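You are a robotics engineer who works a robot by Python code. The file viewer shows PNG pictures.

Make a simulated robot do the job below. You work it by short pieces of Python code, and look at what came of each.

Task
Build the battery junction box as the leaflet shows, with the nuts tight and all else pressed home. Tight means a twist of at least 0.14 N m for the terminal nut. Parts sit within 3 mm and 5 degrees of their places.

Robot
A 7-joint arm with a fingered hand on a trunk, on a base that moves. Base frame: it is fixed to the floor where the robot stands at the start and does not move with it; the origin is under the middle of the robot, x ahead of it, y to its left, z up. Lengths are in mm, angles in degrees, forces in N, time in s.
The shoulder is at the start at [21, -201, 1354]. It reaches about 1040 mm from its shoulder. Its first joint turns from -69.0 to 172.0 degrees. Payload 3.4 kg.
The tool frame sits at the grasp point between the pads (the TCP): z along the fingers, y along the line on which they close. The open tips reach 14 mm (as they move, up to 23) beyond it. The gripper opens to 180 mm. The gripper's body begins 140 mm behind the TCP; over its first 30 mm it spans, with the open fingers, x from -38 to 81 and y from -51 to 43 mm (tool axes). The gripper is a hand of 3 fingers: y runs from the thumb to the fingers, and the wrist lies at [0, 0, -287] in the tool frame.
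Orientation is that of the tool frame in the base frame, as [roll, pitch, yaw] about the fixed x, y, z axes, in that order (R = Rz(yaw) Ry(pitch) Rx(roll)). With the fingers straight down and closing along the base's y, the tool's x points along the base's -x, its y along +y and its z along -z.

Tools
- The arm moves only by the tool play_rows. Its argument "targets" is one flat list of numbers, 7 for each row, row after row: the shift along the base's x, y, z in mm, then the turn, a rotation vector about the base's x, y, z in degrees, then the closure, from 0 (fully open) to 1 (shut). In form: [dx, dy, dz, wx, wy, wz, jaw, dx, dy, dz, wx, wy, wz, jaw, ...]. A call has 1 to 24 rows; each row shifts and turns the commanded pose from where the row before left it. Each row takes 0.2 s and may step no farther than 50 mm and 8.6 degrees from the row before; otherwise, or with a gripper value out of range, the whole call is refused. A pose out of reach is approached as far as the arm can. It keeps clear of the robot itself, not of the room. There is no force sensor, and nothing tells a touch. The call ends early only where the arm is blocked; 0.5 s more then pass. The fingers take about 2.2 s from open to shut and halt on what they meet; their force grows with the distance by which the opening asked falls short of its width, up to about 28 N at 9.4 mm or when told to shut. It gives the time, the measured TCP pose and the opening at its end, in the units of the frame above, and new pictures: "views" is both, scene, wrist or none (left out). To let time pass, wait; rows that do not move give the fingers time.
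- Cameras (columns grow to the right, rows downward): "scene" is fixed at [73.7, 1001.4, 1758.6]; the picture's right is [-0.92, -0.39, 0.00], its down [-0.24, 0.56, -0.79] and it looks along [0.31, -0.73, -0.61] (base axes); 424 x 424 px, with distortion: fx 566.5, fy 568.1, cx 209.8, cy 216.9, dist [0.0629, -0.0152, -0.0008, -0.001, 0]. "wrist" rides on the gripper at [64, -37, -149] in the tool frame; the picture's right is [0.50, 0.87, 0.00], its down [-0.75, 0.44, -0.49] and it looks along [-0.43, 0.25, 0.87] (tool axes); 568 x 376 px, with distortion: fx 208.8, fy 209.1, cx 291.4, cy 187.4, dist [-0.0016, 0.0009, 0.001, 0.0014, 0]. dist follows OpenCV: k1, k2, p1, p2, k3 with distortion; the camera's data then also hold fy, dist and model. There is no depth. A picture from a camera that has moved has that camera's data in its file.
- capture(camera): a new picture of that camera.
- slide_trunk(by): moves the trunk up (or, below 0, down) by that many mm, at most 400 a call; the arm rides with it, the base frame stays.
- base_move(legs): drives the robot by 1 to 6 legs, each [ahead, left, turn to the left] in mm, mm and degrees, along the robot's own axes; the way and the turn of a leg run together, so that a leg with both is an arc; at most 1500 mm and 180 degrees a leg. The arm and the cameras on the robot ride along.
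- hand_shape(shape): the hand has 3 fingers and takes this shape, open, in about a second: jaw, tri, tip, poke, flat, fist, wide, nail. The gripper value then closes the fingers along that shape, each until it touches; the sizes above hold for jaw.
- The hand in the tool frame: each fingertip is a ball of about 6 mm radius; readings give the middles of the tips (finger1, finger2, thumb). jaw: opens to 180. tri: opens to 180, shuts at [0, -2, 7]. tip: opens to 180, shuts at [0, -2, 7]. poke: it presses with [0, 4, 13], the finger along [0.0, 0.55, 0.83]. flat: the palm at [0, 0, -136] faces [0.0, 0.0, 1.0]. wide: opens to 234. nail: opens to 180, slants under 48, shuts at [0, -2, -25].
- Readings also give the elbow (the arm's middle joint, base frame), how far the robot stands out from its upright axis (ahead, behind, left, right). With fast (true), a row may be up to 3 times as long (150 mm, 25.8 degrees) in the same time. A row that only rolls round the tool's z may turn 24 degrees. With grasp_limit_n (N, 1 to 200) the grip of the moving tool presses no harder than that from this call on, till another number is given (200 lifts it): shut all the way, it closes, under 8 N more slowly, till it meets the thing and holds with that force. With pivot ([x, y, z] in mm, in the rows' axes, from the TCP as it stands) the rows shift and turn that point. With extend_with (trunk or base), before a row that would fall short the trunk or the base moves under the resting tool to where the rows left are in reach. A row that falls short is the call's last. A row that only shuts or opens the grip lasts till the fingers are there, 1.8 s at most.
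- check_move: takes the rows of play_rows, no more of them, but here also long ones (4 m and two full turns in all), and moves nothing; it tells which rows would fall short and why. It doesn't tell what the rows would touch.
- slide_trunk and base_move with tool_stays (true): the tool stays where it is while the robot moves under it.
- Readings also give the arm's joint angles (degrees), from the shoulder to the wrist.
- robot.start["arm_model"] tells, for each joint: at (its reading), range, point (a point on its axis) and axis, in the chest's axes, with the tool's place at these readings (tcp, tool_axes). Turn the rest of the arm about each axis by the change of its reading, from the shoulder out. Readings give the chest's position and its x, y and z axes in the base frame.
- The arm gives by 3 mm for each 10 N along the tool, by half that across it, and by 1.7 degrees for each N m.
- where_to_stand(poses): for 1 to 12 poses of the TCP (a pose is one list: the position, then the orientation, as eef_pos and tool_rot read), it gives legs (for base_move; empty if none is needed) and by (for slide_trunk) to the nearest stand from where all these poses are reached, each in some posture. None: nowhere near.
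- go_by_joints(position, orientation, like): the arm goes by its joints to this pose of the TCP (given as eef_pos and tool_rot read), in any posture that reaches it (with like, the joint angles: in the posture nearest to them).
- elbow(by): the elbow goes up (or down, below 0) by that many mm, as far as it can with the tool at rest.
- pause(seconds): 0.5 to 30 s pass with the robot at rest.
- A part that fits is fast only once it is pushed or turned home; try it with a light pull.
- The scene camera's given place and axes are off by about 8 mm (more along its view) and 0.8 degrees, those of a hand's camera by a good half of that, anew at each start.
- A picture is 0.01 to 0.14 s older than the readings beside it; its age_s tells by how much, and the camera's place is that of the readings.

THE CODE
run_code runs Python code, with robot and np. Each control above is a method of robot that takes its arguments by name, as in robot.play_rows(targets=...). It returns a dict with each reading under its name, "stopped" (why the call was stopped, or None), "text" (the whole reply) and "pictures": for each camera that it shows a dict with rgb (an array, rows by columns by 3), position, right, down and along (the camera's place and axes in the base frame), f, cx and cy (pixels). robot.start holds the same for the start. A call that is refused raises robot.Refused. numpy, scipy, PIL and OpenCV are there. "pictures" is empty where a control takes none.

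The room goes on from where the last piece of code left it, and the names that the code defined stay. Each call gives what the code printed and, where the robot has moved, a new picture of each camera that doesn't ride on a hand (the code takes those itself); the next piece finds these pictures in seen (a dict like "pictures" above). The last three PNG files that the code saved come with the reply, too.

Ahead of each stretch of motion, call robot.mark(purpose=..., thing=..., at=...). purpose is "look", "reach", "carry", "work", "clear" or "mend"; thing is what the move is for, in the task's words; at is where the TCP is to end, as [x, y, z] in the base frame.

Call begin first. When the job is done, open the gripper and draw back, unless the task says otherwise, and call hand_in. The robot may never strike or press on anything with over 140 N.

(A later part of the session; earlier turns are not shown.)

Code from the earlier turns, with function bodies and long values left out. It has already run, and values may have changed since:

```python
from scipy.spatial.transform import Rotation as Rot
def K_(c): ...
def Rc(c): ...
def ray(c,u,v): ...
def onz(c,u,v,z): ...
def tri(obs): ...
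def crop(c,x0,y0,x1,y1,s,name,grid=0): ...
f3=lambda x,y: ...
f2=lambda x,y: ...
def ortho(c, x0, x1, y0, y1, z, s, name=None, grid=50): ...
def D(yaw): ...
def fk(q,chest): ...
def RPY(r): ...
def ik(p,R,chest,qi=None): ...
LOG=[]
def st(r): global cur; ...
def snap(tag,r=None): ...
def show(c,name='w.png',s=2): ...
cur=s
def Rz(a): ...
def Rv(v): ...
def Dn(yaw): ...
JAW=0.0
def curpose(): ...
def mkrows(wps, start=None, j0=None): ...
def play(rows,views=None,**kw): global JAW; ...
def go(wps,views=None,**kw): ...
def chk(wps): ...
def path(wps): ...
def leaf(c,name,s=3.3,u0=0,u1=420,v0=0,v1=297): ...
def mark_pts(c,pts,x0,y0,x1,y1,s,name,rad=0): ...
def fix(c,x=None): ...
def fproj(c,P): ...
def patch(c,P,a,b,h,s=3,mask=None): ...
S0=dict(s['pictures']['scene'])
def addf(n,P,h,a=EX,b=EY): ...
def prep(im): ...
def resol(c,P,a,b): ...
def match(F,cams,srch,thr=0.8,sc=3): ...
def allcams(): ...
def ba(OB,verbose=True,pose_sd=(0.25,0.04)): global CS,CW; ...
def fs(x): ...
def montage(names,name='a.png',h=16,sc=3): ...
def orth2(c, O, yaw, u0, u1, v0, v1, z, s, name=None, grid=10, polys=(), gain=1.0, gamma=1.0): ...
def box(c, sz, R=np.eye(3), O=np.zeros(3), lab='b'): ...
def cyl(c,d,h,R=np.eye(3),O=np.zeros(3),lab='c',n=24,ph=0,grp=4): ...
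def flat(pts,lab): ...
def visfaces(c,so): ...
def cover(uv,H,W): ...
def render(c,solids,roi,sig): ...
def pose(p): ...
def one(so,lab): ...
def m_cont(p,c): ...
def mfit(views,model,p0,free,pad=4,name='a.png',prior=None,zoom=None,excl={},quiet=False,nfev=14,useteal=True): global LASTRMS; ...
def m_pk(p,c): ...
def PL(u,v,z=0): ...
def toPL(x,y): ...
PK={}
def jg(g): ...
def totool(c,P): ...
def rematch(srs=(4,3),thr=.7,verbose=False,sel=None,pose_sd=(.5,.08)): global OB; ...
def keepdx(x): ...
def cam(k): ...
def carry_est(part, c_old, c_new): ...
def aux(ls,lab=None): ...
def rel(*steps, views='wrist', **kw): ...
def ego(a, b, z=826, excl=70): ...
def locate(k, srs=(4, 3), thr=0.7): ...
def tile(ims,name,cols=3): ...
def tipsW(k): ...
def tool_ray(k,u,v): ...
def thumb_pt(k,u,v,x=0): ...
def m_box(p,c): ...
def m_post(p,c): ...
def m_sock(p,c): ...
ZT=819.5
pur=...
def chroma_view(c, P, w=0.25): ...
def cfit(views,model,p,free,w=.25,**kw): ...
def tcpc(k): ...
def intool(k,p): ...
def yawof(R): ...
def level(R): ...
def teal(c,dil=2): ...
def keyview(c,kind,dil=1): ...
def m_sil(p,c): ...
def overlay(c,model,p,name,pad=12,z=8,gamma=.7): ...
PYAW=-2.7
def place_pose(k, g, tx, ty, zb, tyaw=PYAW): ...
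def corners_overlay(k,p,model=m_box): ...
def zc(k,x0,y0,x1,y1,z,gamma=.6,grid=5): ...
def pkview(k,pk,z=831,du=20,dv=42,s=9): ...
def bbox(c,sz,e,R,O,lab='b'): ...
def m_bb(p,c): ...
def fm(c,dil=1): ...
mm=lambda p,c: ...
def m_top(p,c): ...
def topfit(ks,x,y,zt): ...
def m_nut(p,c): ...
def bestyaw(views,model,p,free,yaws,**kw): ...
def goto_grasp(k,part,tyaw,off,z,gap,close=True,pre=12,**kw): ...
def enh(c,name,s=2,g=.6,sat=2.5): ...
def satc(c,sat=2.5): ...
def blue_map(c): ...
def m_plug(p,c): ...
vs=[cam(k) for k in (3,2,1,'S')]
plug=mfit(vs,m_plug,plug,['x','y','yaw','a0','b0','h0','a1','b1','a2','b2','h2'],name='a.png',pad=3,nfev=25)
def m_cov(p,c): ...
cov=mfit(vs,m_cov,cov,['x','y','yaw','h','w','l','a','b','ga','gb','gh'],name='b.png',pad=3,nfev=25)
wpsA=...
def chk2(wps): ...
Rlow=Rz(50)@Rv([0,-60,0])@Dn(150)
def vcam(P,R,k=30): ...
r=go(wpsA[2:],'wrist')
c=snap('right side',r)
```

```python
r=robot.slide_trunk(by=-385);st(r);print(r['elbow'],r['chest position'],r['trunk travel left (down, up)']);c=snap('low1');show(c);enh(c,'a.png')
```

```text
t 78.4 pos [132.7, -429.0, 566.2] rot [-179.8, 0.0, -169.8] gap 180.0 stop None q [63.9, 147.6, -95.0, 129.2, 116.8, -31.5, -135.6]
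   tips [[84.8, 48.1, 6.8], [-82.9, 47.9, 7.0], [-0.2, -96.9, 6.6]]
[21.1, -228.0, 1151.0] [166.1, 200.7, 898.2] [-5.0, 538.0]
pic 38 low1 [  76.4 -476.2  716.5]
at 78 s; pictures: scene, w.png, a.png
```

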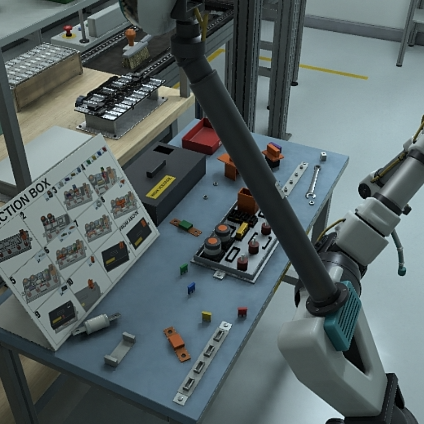

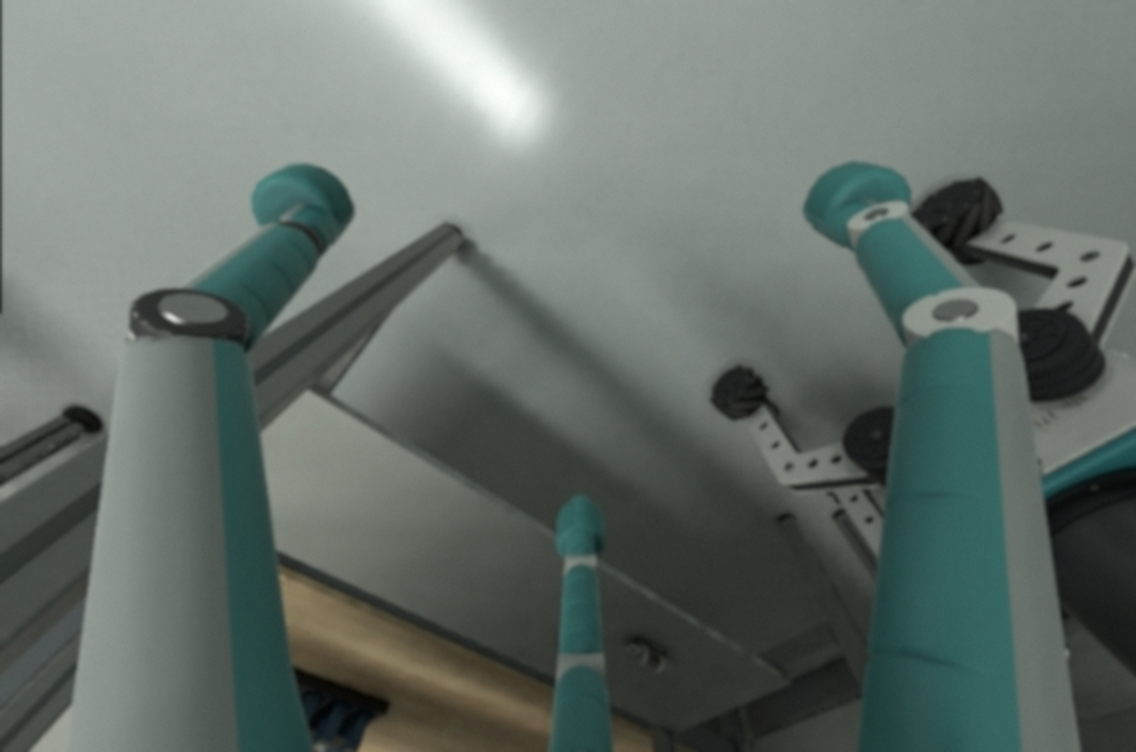

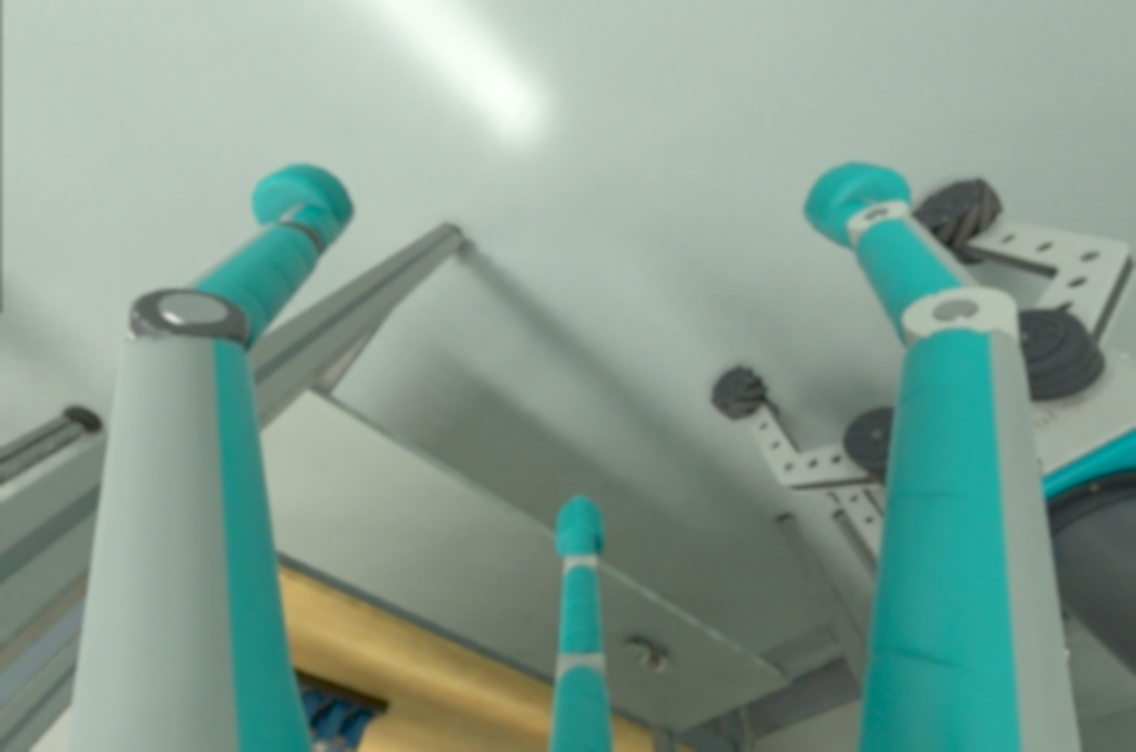

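```python
print(tri([(cam(37),*f2(426,291)),(cam(38),*f2(320,390))]),tri([(cam(37),*f2(727,521)),(cam(38),*f2(790,680))]),tri([(cam(37),*f2(493,204)),(cam(38),*f2(452,228))]))
print(cur['chest axes'],cur['stands out'])
def fk2(q):
    CA=np.array(cur['chest axes']).T;P,R,pts=fk(q,np.zeros(3));cp=np.array(cur['chest position']);return CA@P+cp,CA@R,pts@CA.T+cp
def ik2(P,R,qi):
    CA=np.array(cur['chest axes']).T;return ik(CA.T@(np.array(P)-cur['chest position']),CA.T@R,np.zeros(3),np.array(qi,float))
print(fk2(np.array(cur['joint angles']))[0])
for az,tl,ro,P_ in ((55,60,125,[400,-140,140]),(55,55,115,[400,-140,120]),(60,60,110,[400,-140,140])):
    R_=Rz(az)@Rv([0,-tl,0])@Dn(ro)
    q,e=ik2(P_,R_,[30,60,-20,60,90,-50,-120.]);v=vcam(P_,R_)
    print(az,tl,ro,q,round(e,2),v['position'],fk2(q)[2][[1,3,5]].round().tolist(),fproj(v,[[1100,1050,10],[1600,1050,10],[2000,800,10],[300,900,10]]).round().tolist(),(np.array(cur['fingertips'])@R_.T+P_).round().tolist())
```

```text
(array([ 468.3, -537.3,  302.3]), array([2.5, 2.5])) (array([515.1, 420.4, 305.7]), array([1.3, 1.3])) (array([ 316. , -546.2,    3.2]), array([3.8, 3.8]))
[[0.8364, 0.0067, -0.5482], [-0.0042, 1.0, 0.0058], [0.5482, -0.0025, 0.8364]] [554.0, 263.0, 261.0, 739.0]
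[ 133.6 -423.4  570.8]
55 60 125 [  12.6   22.7   24.4   62.5   97.6  -76.  -155.7] 0.01 [ 287.5 -251.3  157.9] [[184.0, 8.0, 888.0], [89.0, -153.0, 550.0], [257.0, -344.0, 284.0]] [[337.0, 156.0], [293.0, 178.0], [248.0, 197.0], [479.0, 80.0]] [[321.0, -83.0, 129.0], [461.0, -123.0, 212.0], [426.0, -200.0, 68.0]]
55 55 115 [  11.6   23.5   20.3   64.9   95.6  -69.8 -143. ] 0.0 [ 282.1 -240.8  156.3] [[184.0, 8.0, 888.0], [85.0, -155.0, 553.0], [265.0, -333.0, 285.0]] [[360.0, 164.0], [318.0, 192.0], [276.0, 217.0], [504.0, 61.0]] [[326.0, -76.0, 122.0], [474.0, -130.0, 180.0], [408.0, -200.0, 44.0]]
60 60 110 [  15.    26.3   19.5   58.9   99.4  -77.6 -143.3] 0.0 [ 286.9 -249.   166.1] [[184.0, 8.0, 888.0], [108.0, -172.0, 555.0], [276.0, -355.0, 284.0]] [[340.0, 152.0], [302.0, 184.0], [262.0, 212.0], [465.0, 43.0]] [[324.0, -80.0, 151.0], [475.0, -134.0, 200.0], [409.0, -191.0, 58.0]]
at 78 s; pictures: none, as the robot has not moved
```

```python
Rlow=Rz(55)@Rv([0,-55,0])@Dn(115)
wpsB=[([120,-400,330],Rz(55)@Rv([0,-12,0])@Dn(125),0,49),([250,-290,210],Rz(55)@Rv([0,-38,0])@Dn(118),0,49),([390,-170,175],Rlow,0,49)]
chk2(wpsB[:1]);chk2(wpsB)
q=np.array(cur['joint angles'])
for p,R in path(wpsB)[::2]:
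    q,e=ik2(p,R,q);print(p,q.round(),round(e,1),fk2(q)[2][[3,5]].round().tolist())
```

```text
every row is in reach
fingertips at the last pose, as now bent (base frame): [[35.0, -352.0, 322.0], [201.0, -354.0, 341.0], [120.0, -495.0, 307.0]]
would fall short: row 2, 3 (row 2: joint 3, 5, 7 at its end (1 is at the shoulder); short by 104.0 mm and 14.0 degrees; another posture of the arm reaches the last pose; with extend_with the robot looks for a place from which the rows are in reach)
fingertips at the last pose, as now bent (base frame): [[315.0, -107.0, 178.0], [462.0, -161.0, 235.0], [396.0, -231.0, 99.0]]
[ 130.2 -423.2  519. ] [  67.  141. -101.  126.  115.  -28. -134.] 0.0 [[27.0, -261.0, 1117.0], [124.0, -433.0, 806.0]]
[ 125.1 -411.6  424.5] [  76.  130. -114.  118.  113.  -23. -132.] 0.0 [[23.0, -307.0, 1042.0], [105.0, -441.0, 709.0]]
[ 120. -400.  330.] [  99.  123. -134.  107.  113.  -24. -135.] 0.0 [[2.0, -327.0, 948.0], [86.0, -449.0, 611.0]]
[ 172. -356.  282.] [ 124.  127. -145.  101.  112.  -37. -136.] 0.0 [[-31.0, -311.0, 859.0], [111.0, -447.0, 547.0]]
[ 224. -312.  234.] [ 153.  142. -147.   92.   99.  -60. -135.] 0.0 [[-57.0, -242.0, 719.0], [136.0, -440.0, 475.0]]
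[ 285.  -260.   201.2] [ 169.  147. -147.   82.   99.  -72. -137.] 24.2 [[-15.0, -217.0, 646.0], [175.0, -442.0, 425.0]]
[ 355.  -200.   183.8] [ 170.  147. -147.   86.  104.  -74. -132.] 83.3 [[-9.0, -217.0, 641.0], [208.0, -429.0, 433.0]]
at 78 s; pictures: scene
```

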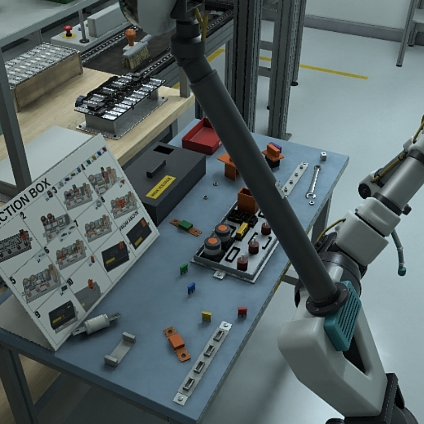

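```python
for P_,az,tl,ro in (([250,-300,300],48,40,140),([230,-330,280],48,40,140),([230,-380,280],48,40,140),([200,-380,260],48,38,140)):
    R_=Rz(az)@Rv([0,-tl,0])@Dn(ro);w_=[([140,-410,400],Rz(45)@Rv([0,-15,0])@Dn(143),0,49),(P_,R_,0,49)]
    chk2(w_);v=vcam(P_,R_);q=np.array(cur['joint angles'])
    for p,R in path(w_): q,e=ik2(p,R,q)
    print(P_,q.round(),round(e,1),v['position'],fk2(q)[2][[3,5]].round().tolist(),fproj(v,[[1100,1050,10],[1600,1050,10],[2000,800,10],[300,900,10]]).round().tolist())
```

```text
every row is in reach
fingertips at the last pose, as now bent (base frame): [[166.0, -256.0, 274.0], [312.0, -255.0, 355.0], [274.0, -383.0, 255.0]]
[250, -300, 300] [ 139.  136. -143.   98.  121.  -51. -156.] 0.0 [ 145.2 -399.6  366.8] [[-61.0, -275.0, 792.0], [126.0, -437.0, 520.0]] [[344.0, 212.0], [302.0, 225.0], [258.0, 233.0], [455.0, 169.0]]
every row is in reach
fingertips at the last pose, as now bent (base frame): [[146.0, -286.0, 254.0], [292.0, -285.0, 335.0], [254.0, -413.0, 235.0]]
[230, -330, 280] [ 145.  138. -143.   89.  119.  -58. -161.] 0.0 [ 125.2 -429.6  346.8] [[-57.0, -266.0, 761.0], [106.0, -467.0, 500.0]] [[344.0, 215.0], [303.0, 228.0], [260.0, 235.0], [453.0, 176.0]]
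every row is in reach
fingertips at the last pose, as now bent (base frame): [[146.0, -336.0, 254.0], [292.0, -335.0, 335.0], [254.0, -463.0, 235.0]]
[230, -380, 280] [ 152.  137. -141.   78.  117.  -67. -163.] 0.0 [ 125.2 -479.6  346.8] [[-33.0, -273.0, 737.0], [106.0, -517.0, 500.0]] [[348.0, 216.0], [306.0, 228.0], [264.0, 235.0], [456.0, 177.0]]
every row is in reach
fingertips at the last pose, as now bent (base frame): [[116.0, -337.0, 234.0], [263.0, -334.0, 313.0], [223.0, -464.0, 216.0]]
[200, -380, 260] [ 153.  138. -142.   76.  115.  -67. -166.] 0.0 [  96.8 -477.8  331.7] [[-40.0, -264.0, 730.0], [82.0, -511.0, 486.0]] [[347.0, 226.0], [306.0, 238.0], [263.0, 245.0], [452.0, 189.0]]
at 78 s; pictures: scene
```

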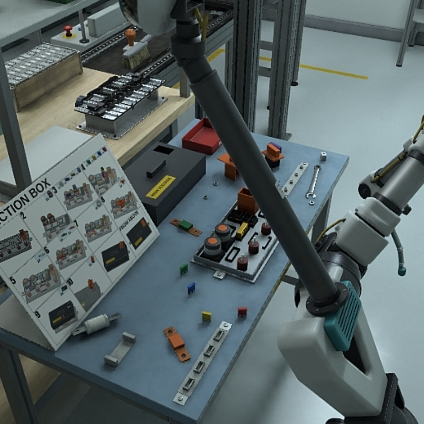

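```python
R_=Rz(48)@Rv([0,-40,0])@Dn(135);w_=[([140,-410,400],Rz(45)@Rv([0,-15,0])@Dn(141),0,49),([250,-310,275],R_,0,49)]
chk2(w_)
robot.mark(purpose='mend',thing='blue relay',at=[250,-310,275])
r=go(w_,'wrist');c=snap('low2',r);print(r['elbow']);enh(c,'a.png')
tile([zc(satc(cam(-1),3),200,170,420,270,6,.45,0),zc(blue_map(cam(-1)),200,170,420,270,6,1,0)],'b.png',1)
print(fproj(cam(-1),[[1000,1070,10],[1300,1070,10],[1600,1070,10],[2000,1070,10],[1100,800,10],[1600,600,10]]))
```

```text
every row is in reach
fingertips at the last pose, as now bent (base frame): [[169.0, -260.0, 254.0], [317.0, -272.0, 329.0], [267.0, -393.0, 226.0]]
t 80.8 pos [252.9, -308.5, 275.5] rot [149.2, 26.9, 175.5] gap 180.0 stop None q [143.6, 136.2, -145.8, 94.8, 118.6, -52.0, -151.9]
   tips [[84.8, 48.1, 6.8], [-82.9, 47.9, 7.0], [-0.2, -96.9, 6.6]]
pic 39 low2 [ 138.  -408.4  345.1]
[-57.7, -278.3, 771.8]
[[368.2 206.4]
 [339.2 217.4]
 [316.2 226.1]
 [292.1 235.3]
 [335.8 209.7]
 [276.4 227.8]]
at 81 s; pictures: scene, a.png, b.png
```

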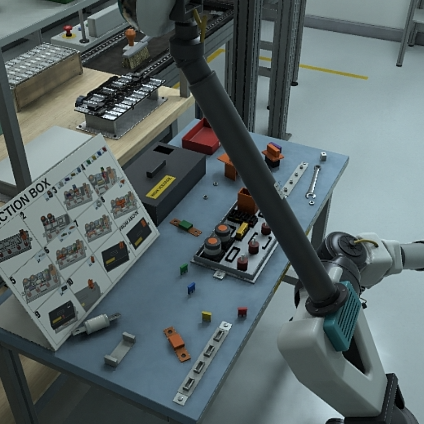

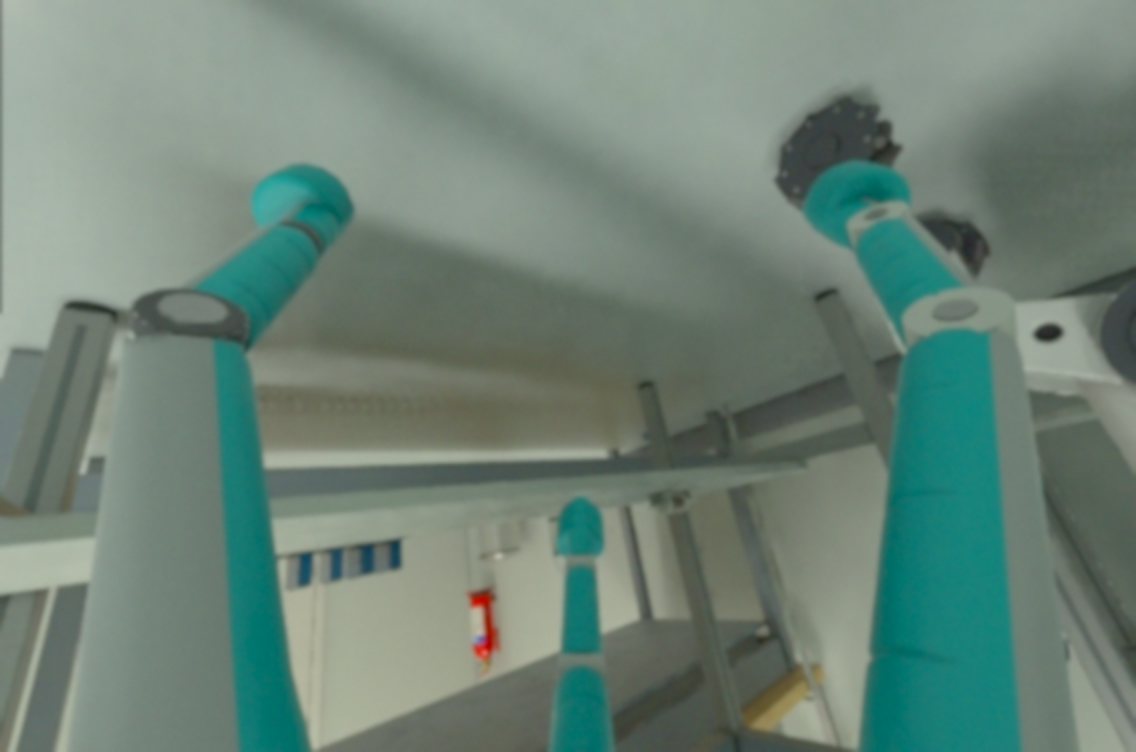

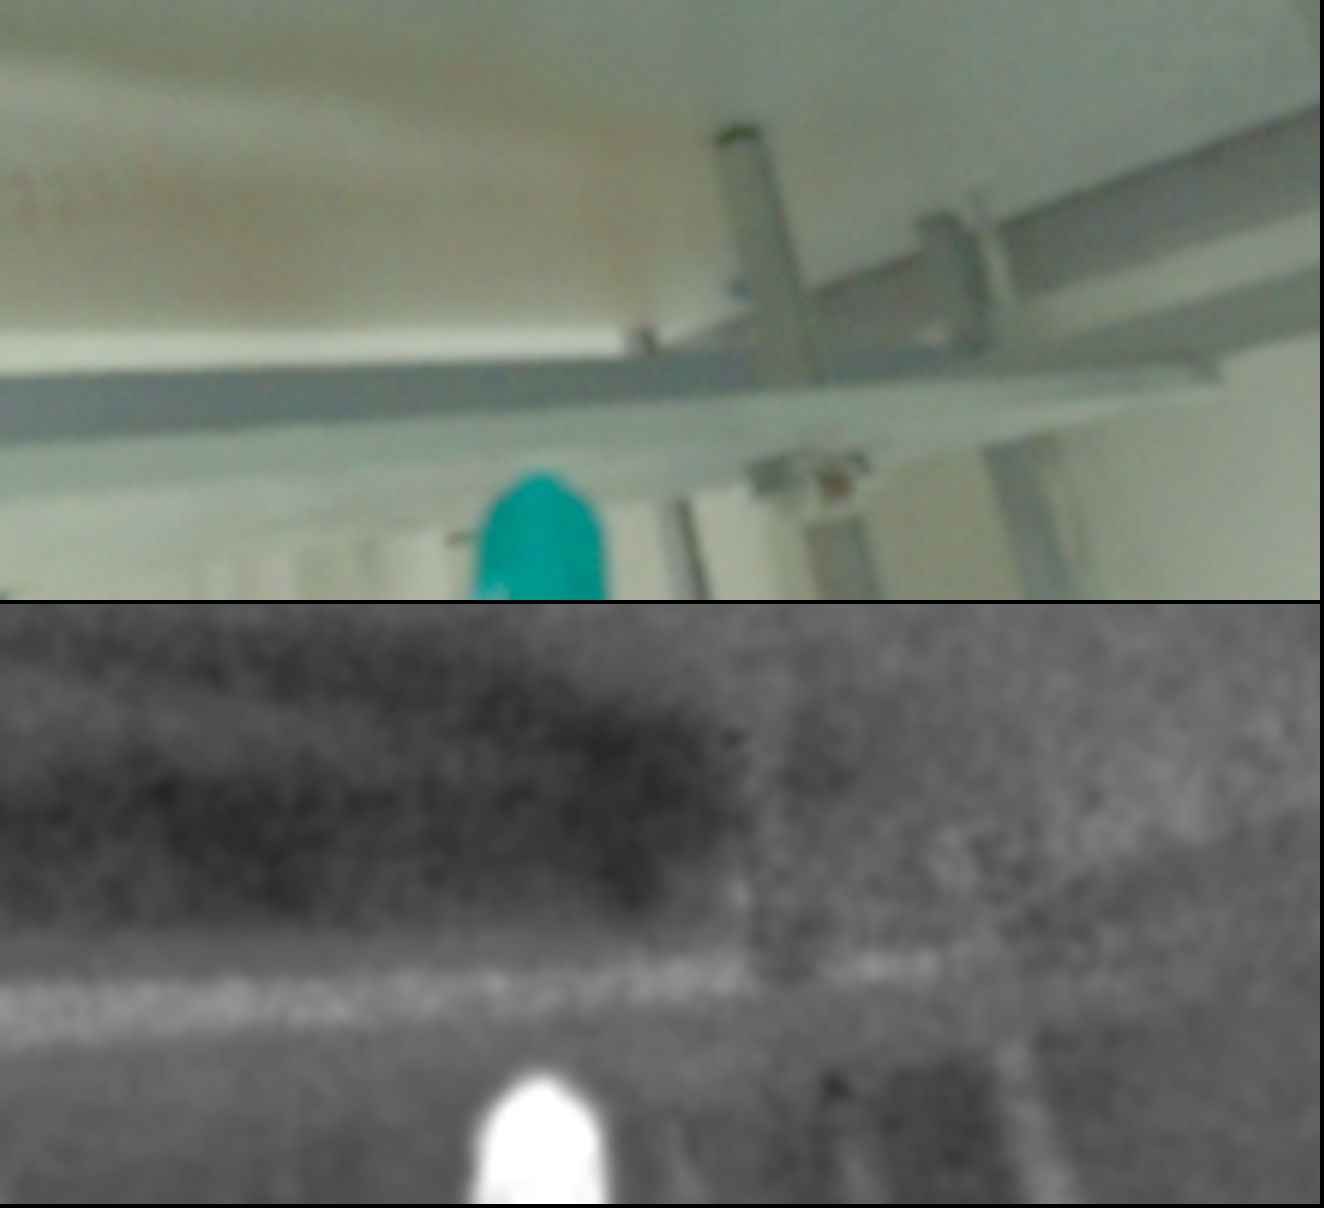

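```python
c=cam(39)
for v in (216.9,217.4,217.9): print(onz(c,322.6,v,14))
print('bench legs: front',onz(c,356,206,0),'rear',onz(c,306.5,225,0),'table rear leg',onz(c,322.5,191.5,0))
print('shelf front edge',tri([(cam(35),*f2(958,121)),(cam(34),*f2(510,357))]),'far corner',tri([(cam(35),*f2(1130,302)),(cam(34),*f2(372,432))]))
tile([zc(satc(c,4),300,200,350,235,20,.45,0)],'a.png')
Pr=onz(c,322.6,217.4,14)
print(robot.where_to_stand(poses=[list(Pr+[0,0,8])+[180,0,180]])['text'])
```

```text
[1269.1  828.6   14. ]
[1283.3  842.8   14. ]
[1297.8  857.2   14. ]
bench legs: front [1030.6  957.8    0. ] rear [1580.6  928.1    0. ] table rear leg [842.2 406.4   0. ]
shelf front edge (array([1000.9,  916.8,  244.4]), array([3., 3.])) far corner (array([1498.1,  867.5,  303. ]), array([5.7, 5.7]))
legs: None
by: None
at 81 s; pictures: scene, a.png
```

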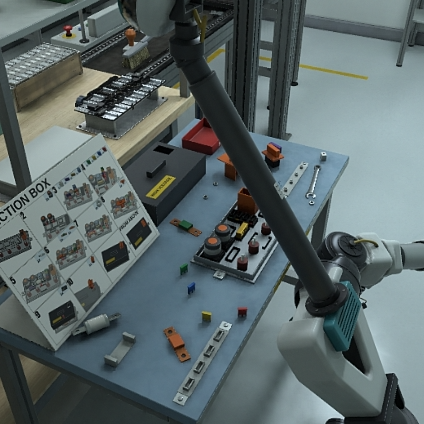

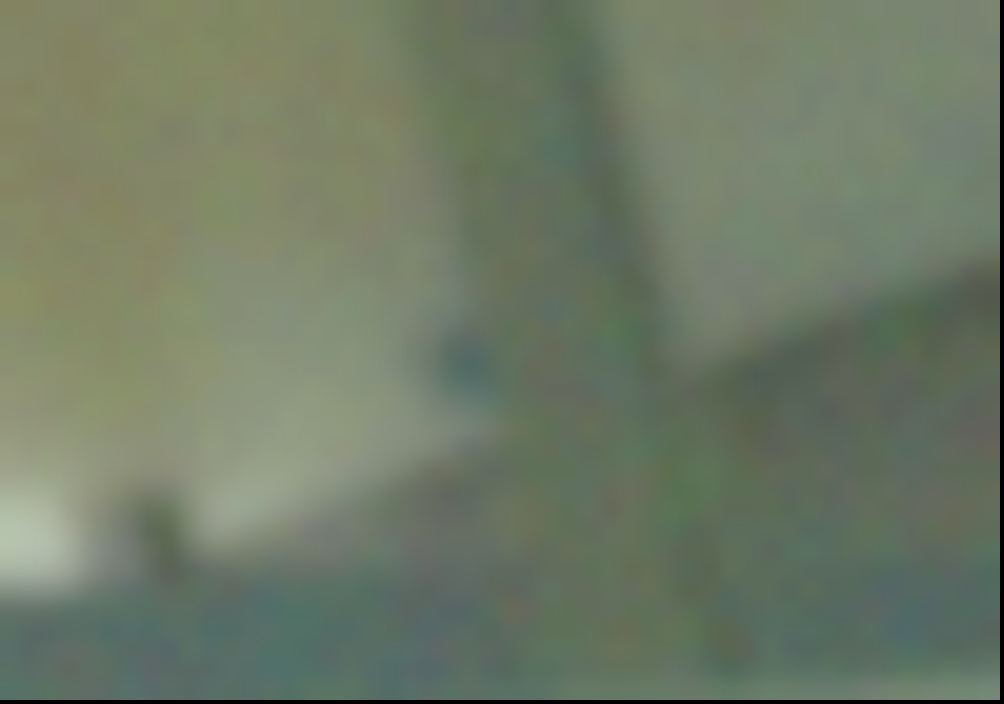

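```python
def fmap(c,x0=-1000,x1=4500,y0=-4200,y1=1400,s=.125,z=0): return orth2(c,(0,0),0,x0,x1,y0,y1,z,s,'ret',500,gamma=.75)
tile([fmap(cam(k)) for k in ('S',0,2,37)],'a.png',2)
tile([fmap(cam(k)) for k in (39,38,35,4)],'b.png',2)
crop(S0,150,0,424,150,5,'c.png')
```

```text
at 81 s; pictures: a.png, b.png, c.png
```

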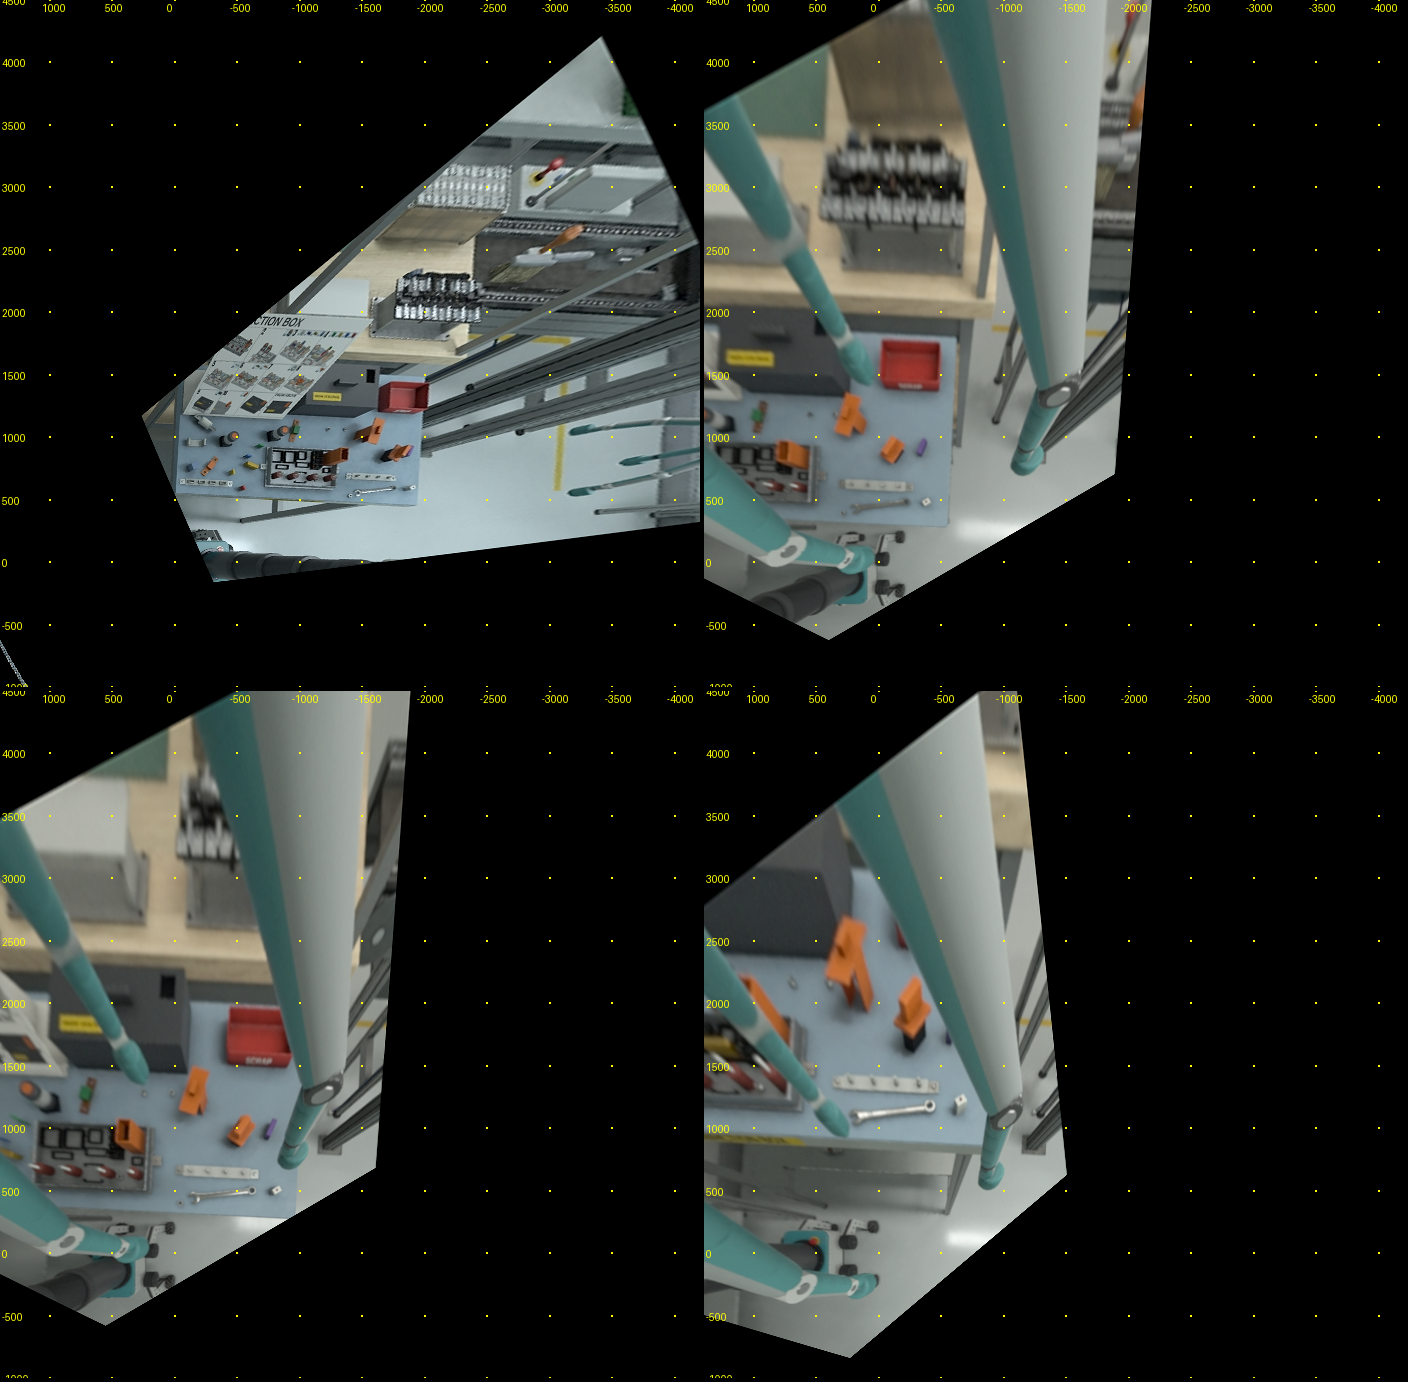

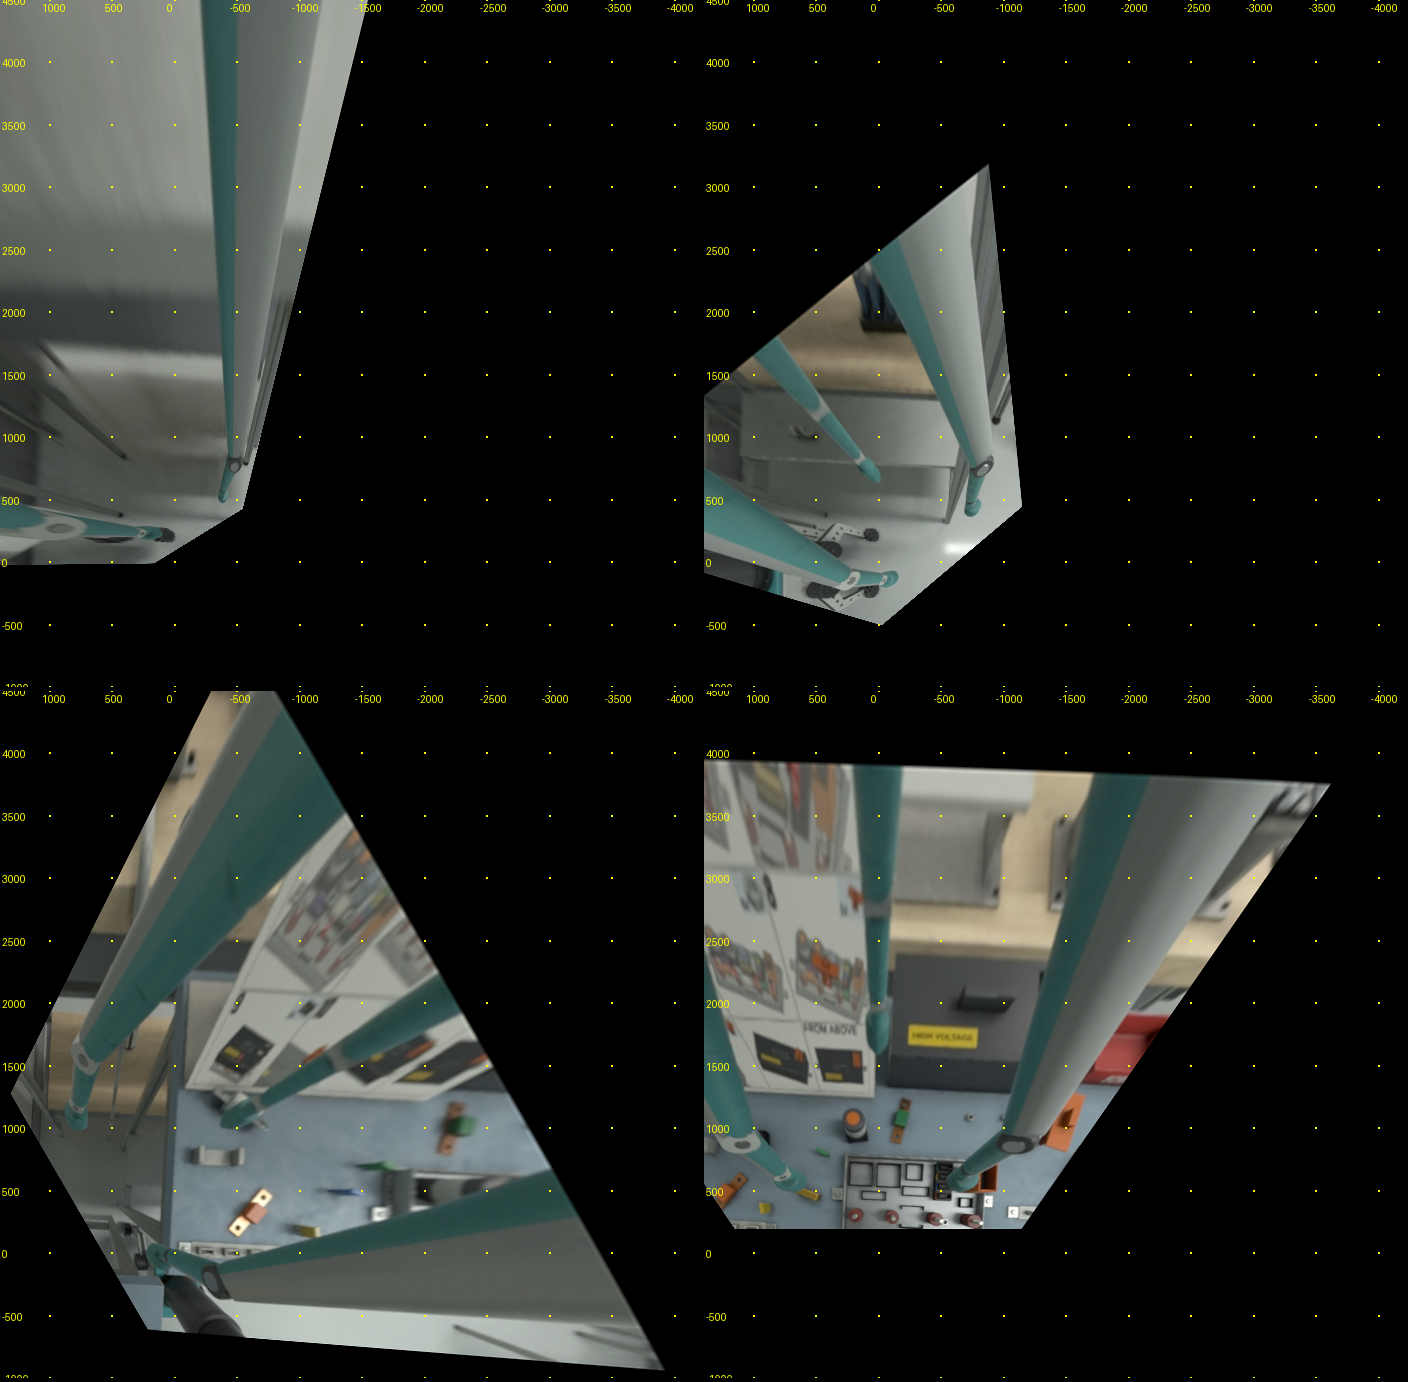

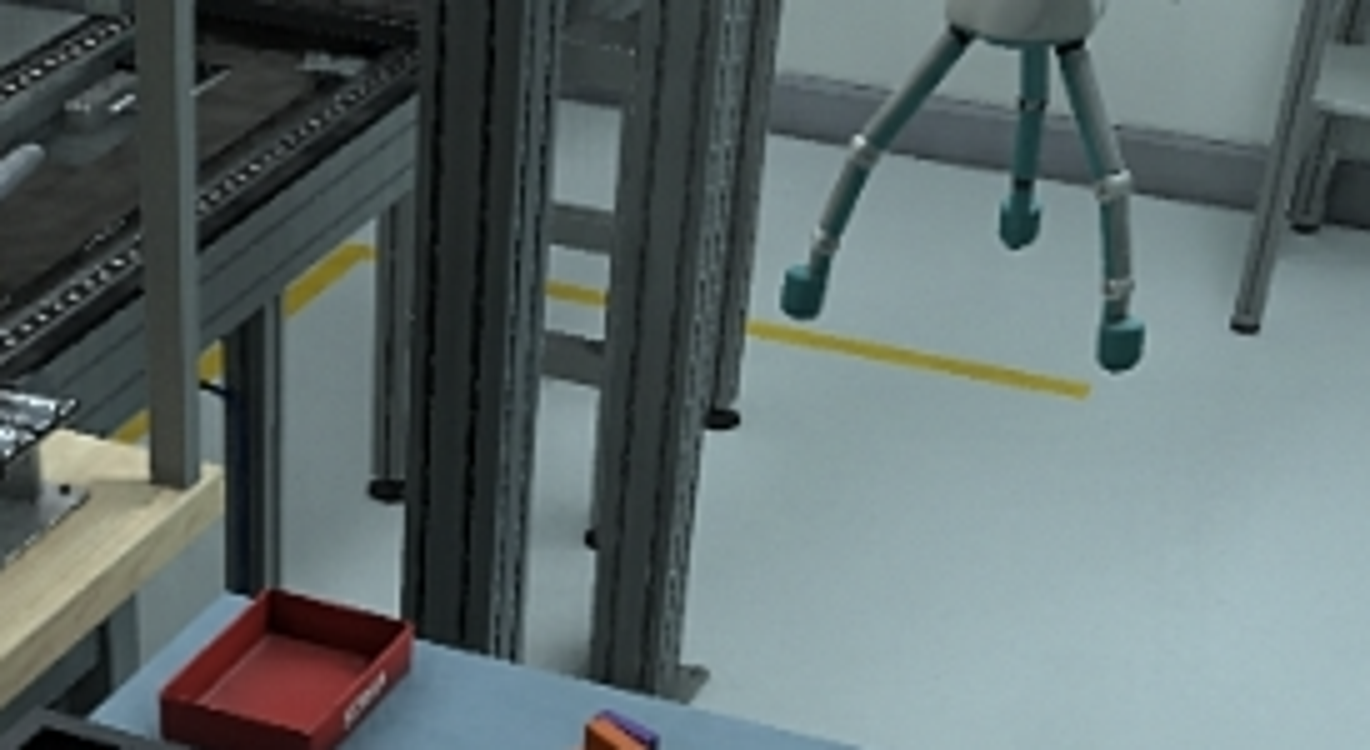

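```python
RELAY=np.array([1265,825,0.])
robot.mark(purpose='reach',thing='purple part',at=[502,-502,843])
r=go([([140,-410,400],Rz(45)@Rv([0,-15,0])@Dn(141),0,49),([130,-425,560],Dn(180),jg(60),49)]);print(r['elbow'])
r=robot.slide_trunk(by=385);st(r);print(r['elbow'],r['chest position'])
```

```text
t 84.0 pos [123.2, -426.0, 558.5] rot [179.8, -0.1, -180.0] gap 60.4 stop None q [65.1, 147.4, -96.9, 129.3, 115.4, -31.3, -125.5]
   tips [[32.5, 18.1, 6.7], [-32.0, 18.8, 6.7], [0.1, -36.3, 6.4]]
[17.3, -228.0, 1148.6]
t 89.2 pos [124.7, -426.7, 943.0] rot [-179.8, 0.0, -179.9] gap 60.4 stop None q [39.4, 134.3, -81.1, 129.1, 100.3, -45.5, -96.0]
   tips [[32.5, 18.1, 6.7], [-32.3, 19.1, 7.2], [0.1, -36.3, 6.4]]
[-120.5, -296.4, 1478.0] [5.1, 198.0, 1283.0]
at 89 s; pictures: scene
```

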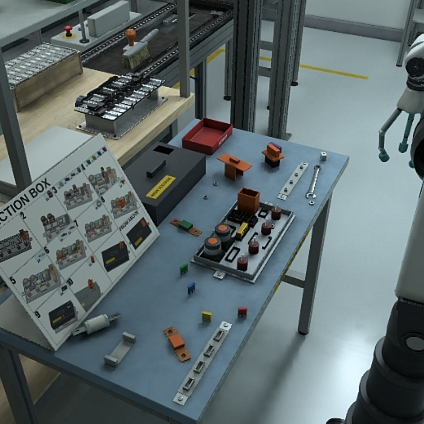

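```python
Rp_=Dn(90+pur['yaw']);G=np.array([pur['x'],pur['y'],0])+Rp_@[0,4,0]
r=go([([390,-505,925],Dn(163),jg(40),49)],'wrist');c=snap('pass cube',r)
r=go([(G+[-15,-3,912],Rp_,jg(36)),(G+[0,0,885],None,None)],'wrist');c=snap('over pur',r);show(c)
pur2=cfit([cam(-1),cam(-2),cam(2)],m_bb,dict(pur,e=.8,a=12,b=44),['x','y','yaw','a','b','h'],pad=4,w=.4)
pur3=cfit([cam(-1)],m_bb,pur2,['x','y','yaw'],name=None,w=.4);print(intool(-1,pur3))
```

```text
t 91.0 pos [391.3, -505.1, 925.9] rot [180.0, -0.1, 162.6] gap 40.4 stop None q [34.4, 93.0, -45.6, 88.9, 92.5, -77.8, -75.6]
   tips [[23.0, 13.1, 6.8], [-23.0, 12.9, 7.0], [0.3, -27.6, 7.6]]
pic 40 pass cube [ 317.7 -521.2 1076.3]
t 93.1 pos [502.0, -499.3, 885.1] rot [-180.0, 0.1, 156.7] gap 34.5 stop None q [48.4, 68.6, -43.9, 66.1, 74.3, -88.9, -74.9]
   tips [[21.3, 12.1, 8.2], [-20.9, 12.1, 8.1], [0.1, -23.9, 7.7]]
pic 41 over pur [ 427.9 -508.6 1033.9]
x=500.08(0.50) y=-502.82(0.24) yaw=67.01(0.50) a=11.49(0.51) b=42.08(0.58) h=22.35(1.16) rms 3.41
x=499.78(0.28) y=-503.03(0.29) yaw=66.74(0.60) rms 3.56
[ 0.7 -4.3 65.6]
at 93 s; pictures: scene, w.png, a.png
```

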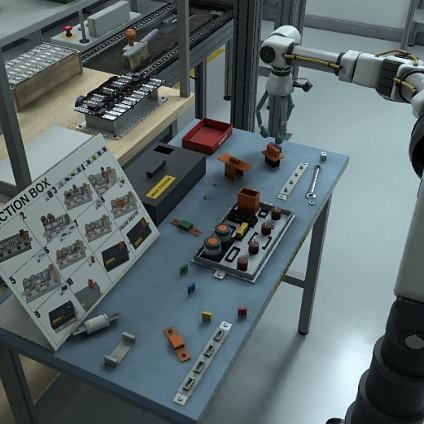

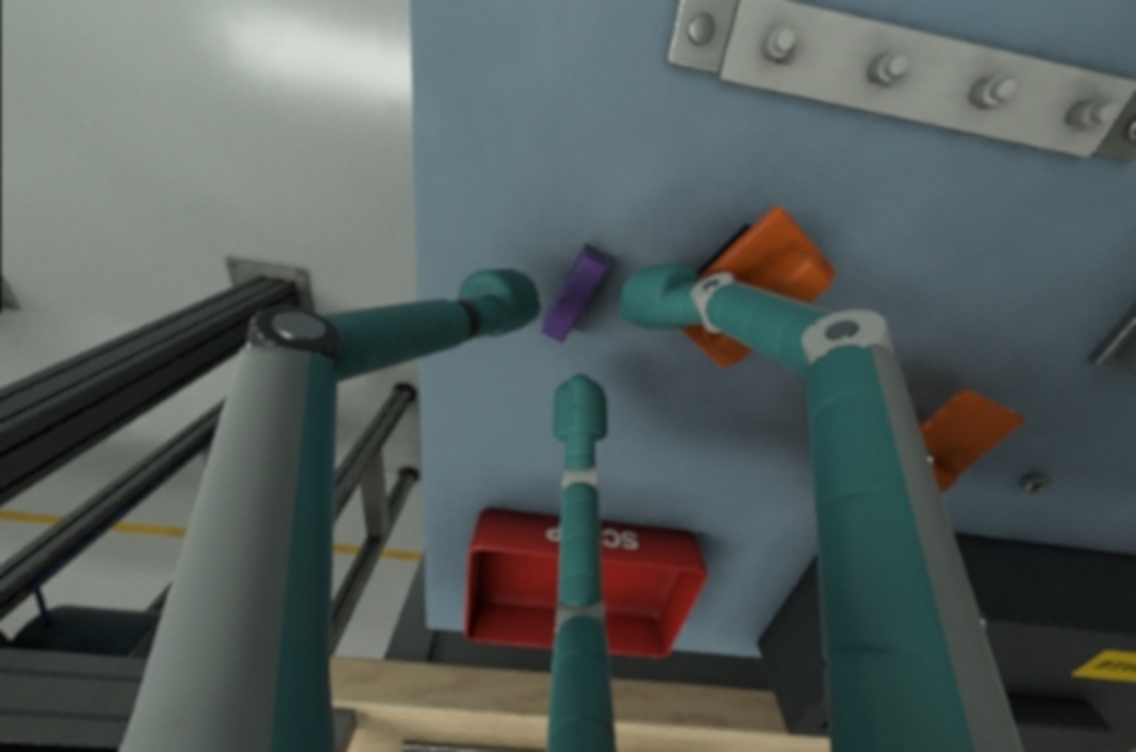

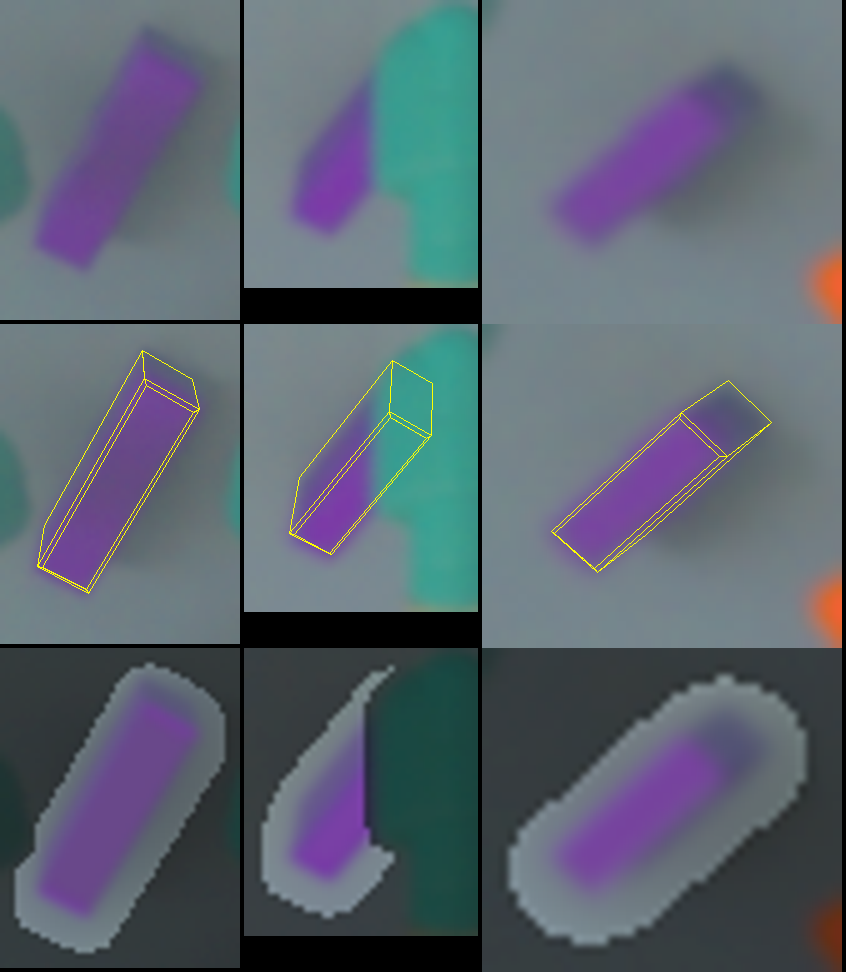

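```python
pur3.update(a=12,b=43.5,h=23)
r=goto_grasp(-1,pur3,90+66.9,(0,-4),842.5,30,pre=16,grasp_limit_n=7);c=snap('grip pur',r)
g=cfit([cam(-1)],m_bb,pur3,['x','y','yaw'],w=.4,zoom=5);print(intool(-1,g))
```

```text
d [ -0.7  -0.1 -42.6] w [0.  0.1 0.2]
t 95.0 pos [503.0, -499.5, 843.8] rot [179.8, -0.1, 156.9] gap 10.6 stop None q [46.2, 66.1, -44.4, 62.3, 73.5, -85.1, -76.6]
   tips [[7.0, 5.7, 7.7], [-5.3, 7.1, 5.4], [-0.9, -13.7, 7.9]]
pic 42 grip pur [ 428.9 -508.3  993. ]
x=501.44(0.26) y=-502.27(0.26) yaw=67.61(0.63) rms 5.36
[ 0.3 -3.2 24.3]
at 95 s; pictures: scene, a.png
```

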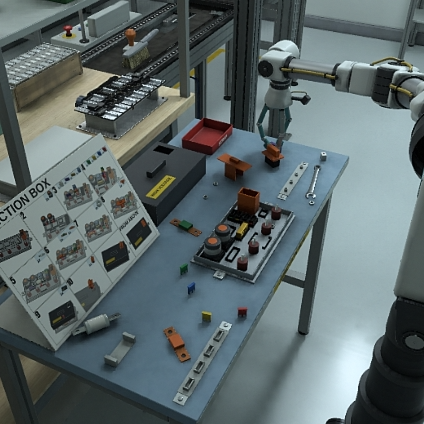

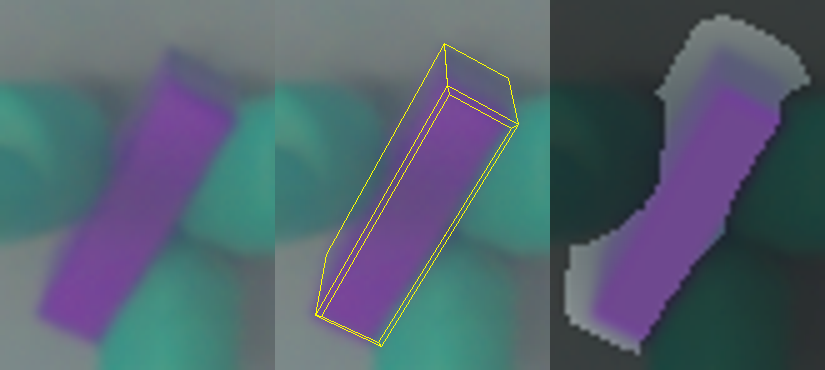

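```python
ZF=825.3
Pp,Rp=place_pose(-1,g,PK['pur']['x'],PK['pur']['y'],838,tyaw=PYAW+180);print(Pp,yawof(Rp))
robot.mark(purpose='carry',thing='purple part',at=list(Pp-[0,0,13]))
p,R=curpose()
r=go([(p+[0,0,10],None,None),(p+[0,-2,55],None,None),(p+[-15,40,85],Rz(10)@R,None),(Pp+[-5,-50,60],Rp,None,49),(Pp+[0,0,40],None,None),(Pp,None,None,20)],'wrist',grasp_limit_n=200);c=snap('pur over pocket',r);show(c)
def plate_off(k,names=('cube','blue')):
    out=[]
    for n in names:
        q=mfit([cam(k)],m_pk,PK[n],['x','y'],name=None,pad=2,quiet=True);out.append([q['x']-PK[n]['x'],q['y']-PK[n]['y']]);print('  pocket',n,np.round(out[-1],2).tolist(),'rms %.1f'%LASTRMS)
    return np.mean(out,0)
locate(-1);plate_off(-1,('blue',))
e=carry_est(g,cam(-2),cam(-1));print({k:round(float(e[k]),2) for k in ('x','y','z','yaw','rx','ry')})
h=mfit([keyview(cam(-1),'pur')],m_sil,e,['x','y','yaw'],useteal=False,name=None)
tile([overlay(cam(-1),lambda p,c:aux(m_pk(PK['pur'],c))+m_box(p,c),h,None,gamma=.55),pkview(-1,PK['pur'])],'b.png');print(cam(-1)['position'])
```

```text
[433.4  21.7 862.3] -93.41283030669439
t 100.7 pos [431.5, 21.3, 862.2] rot [179.9, 0.1, -93.6] gap 12.5 stop None q [47.1, 51.5, -64.2, 130.5, 63.3, -98.6, -105.3]
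   tips [[2.7, 4.7, 6.2], [-3.0, 5.3, 5.1], [0.2, -13.3, 6.9]]
pic 43 pur over pocket [ 465.9  -44.4 1010.6]
locate 43 [0.88, -0.59, -0.5, 0.01, -0.21, -0.13] bh1:0.2 slot1:0.2 fh1:0.5 pc0:0.4 pc1:0.2 pc2:0.3 pc3:0.8 pc5:0.1 pc8:1.1 strip2:0.2 stud1:0.8 cornerLN:0.7
  pocket blue [0.25, 0.1] rms 13.4
{'x': 436.16, 'y': 21.94, 'z': 837.54, 'yaw': 177.22, 'rx': -0.38, 'ry': 0.23}
x=435.29(0.10) y=24.35(0.10) yaw=175.96(0.30) rms 18.27
[ 463.7  -41.1 1006.1]
at 101 s; pictures: scene, w.png, b.png
```

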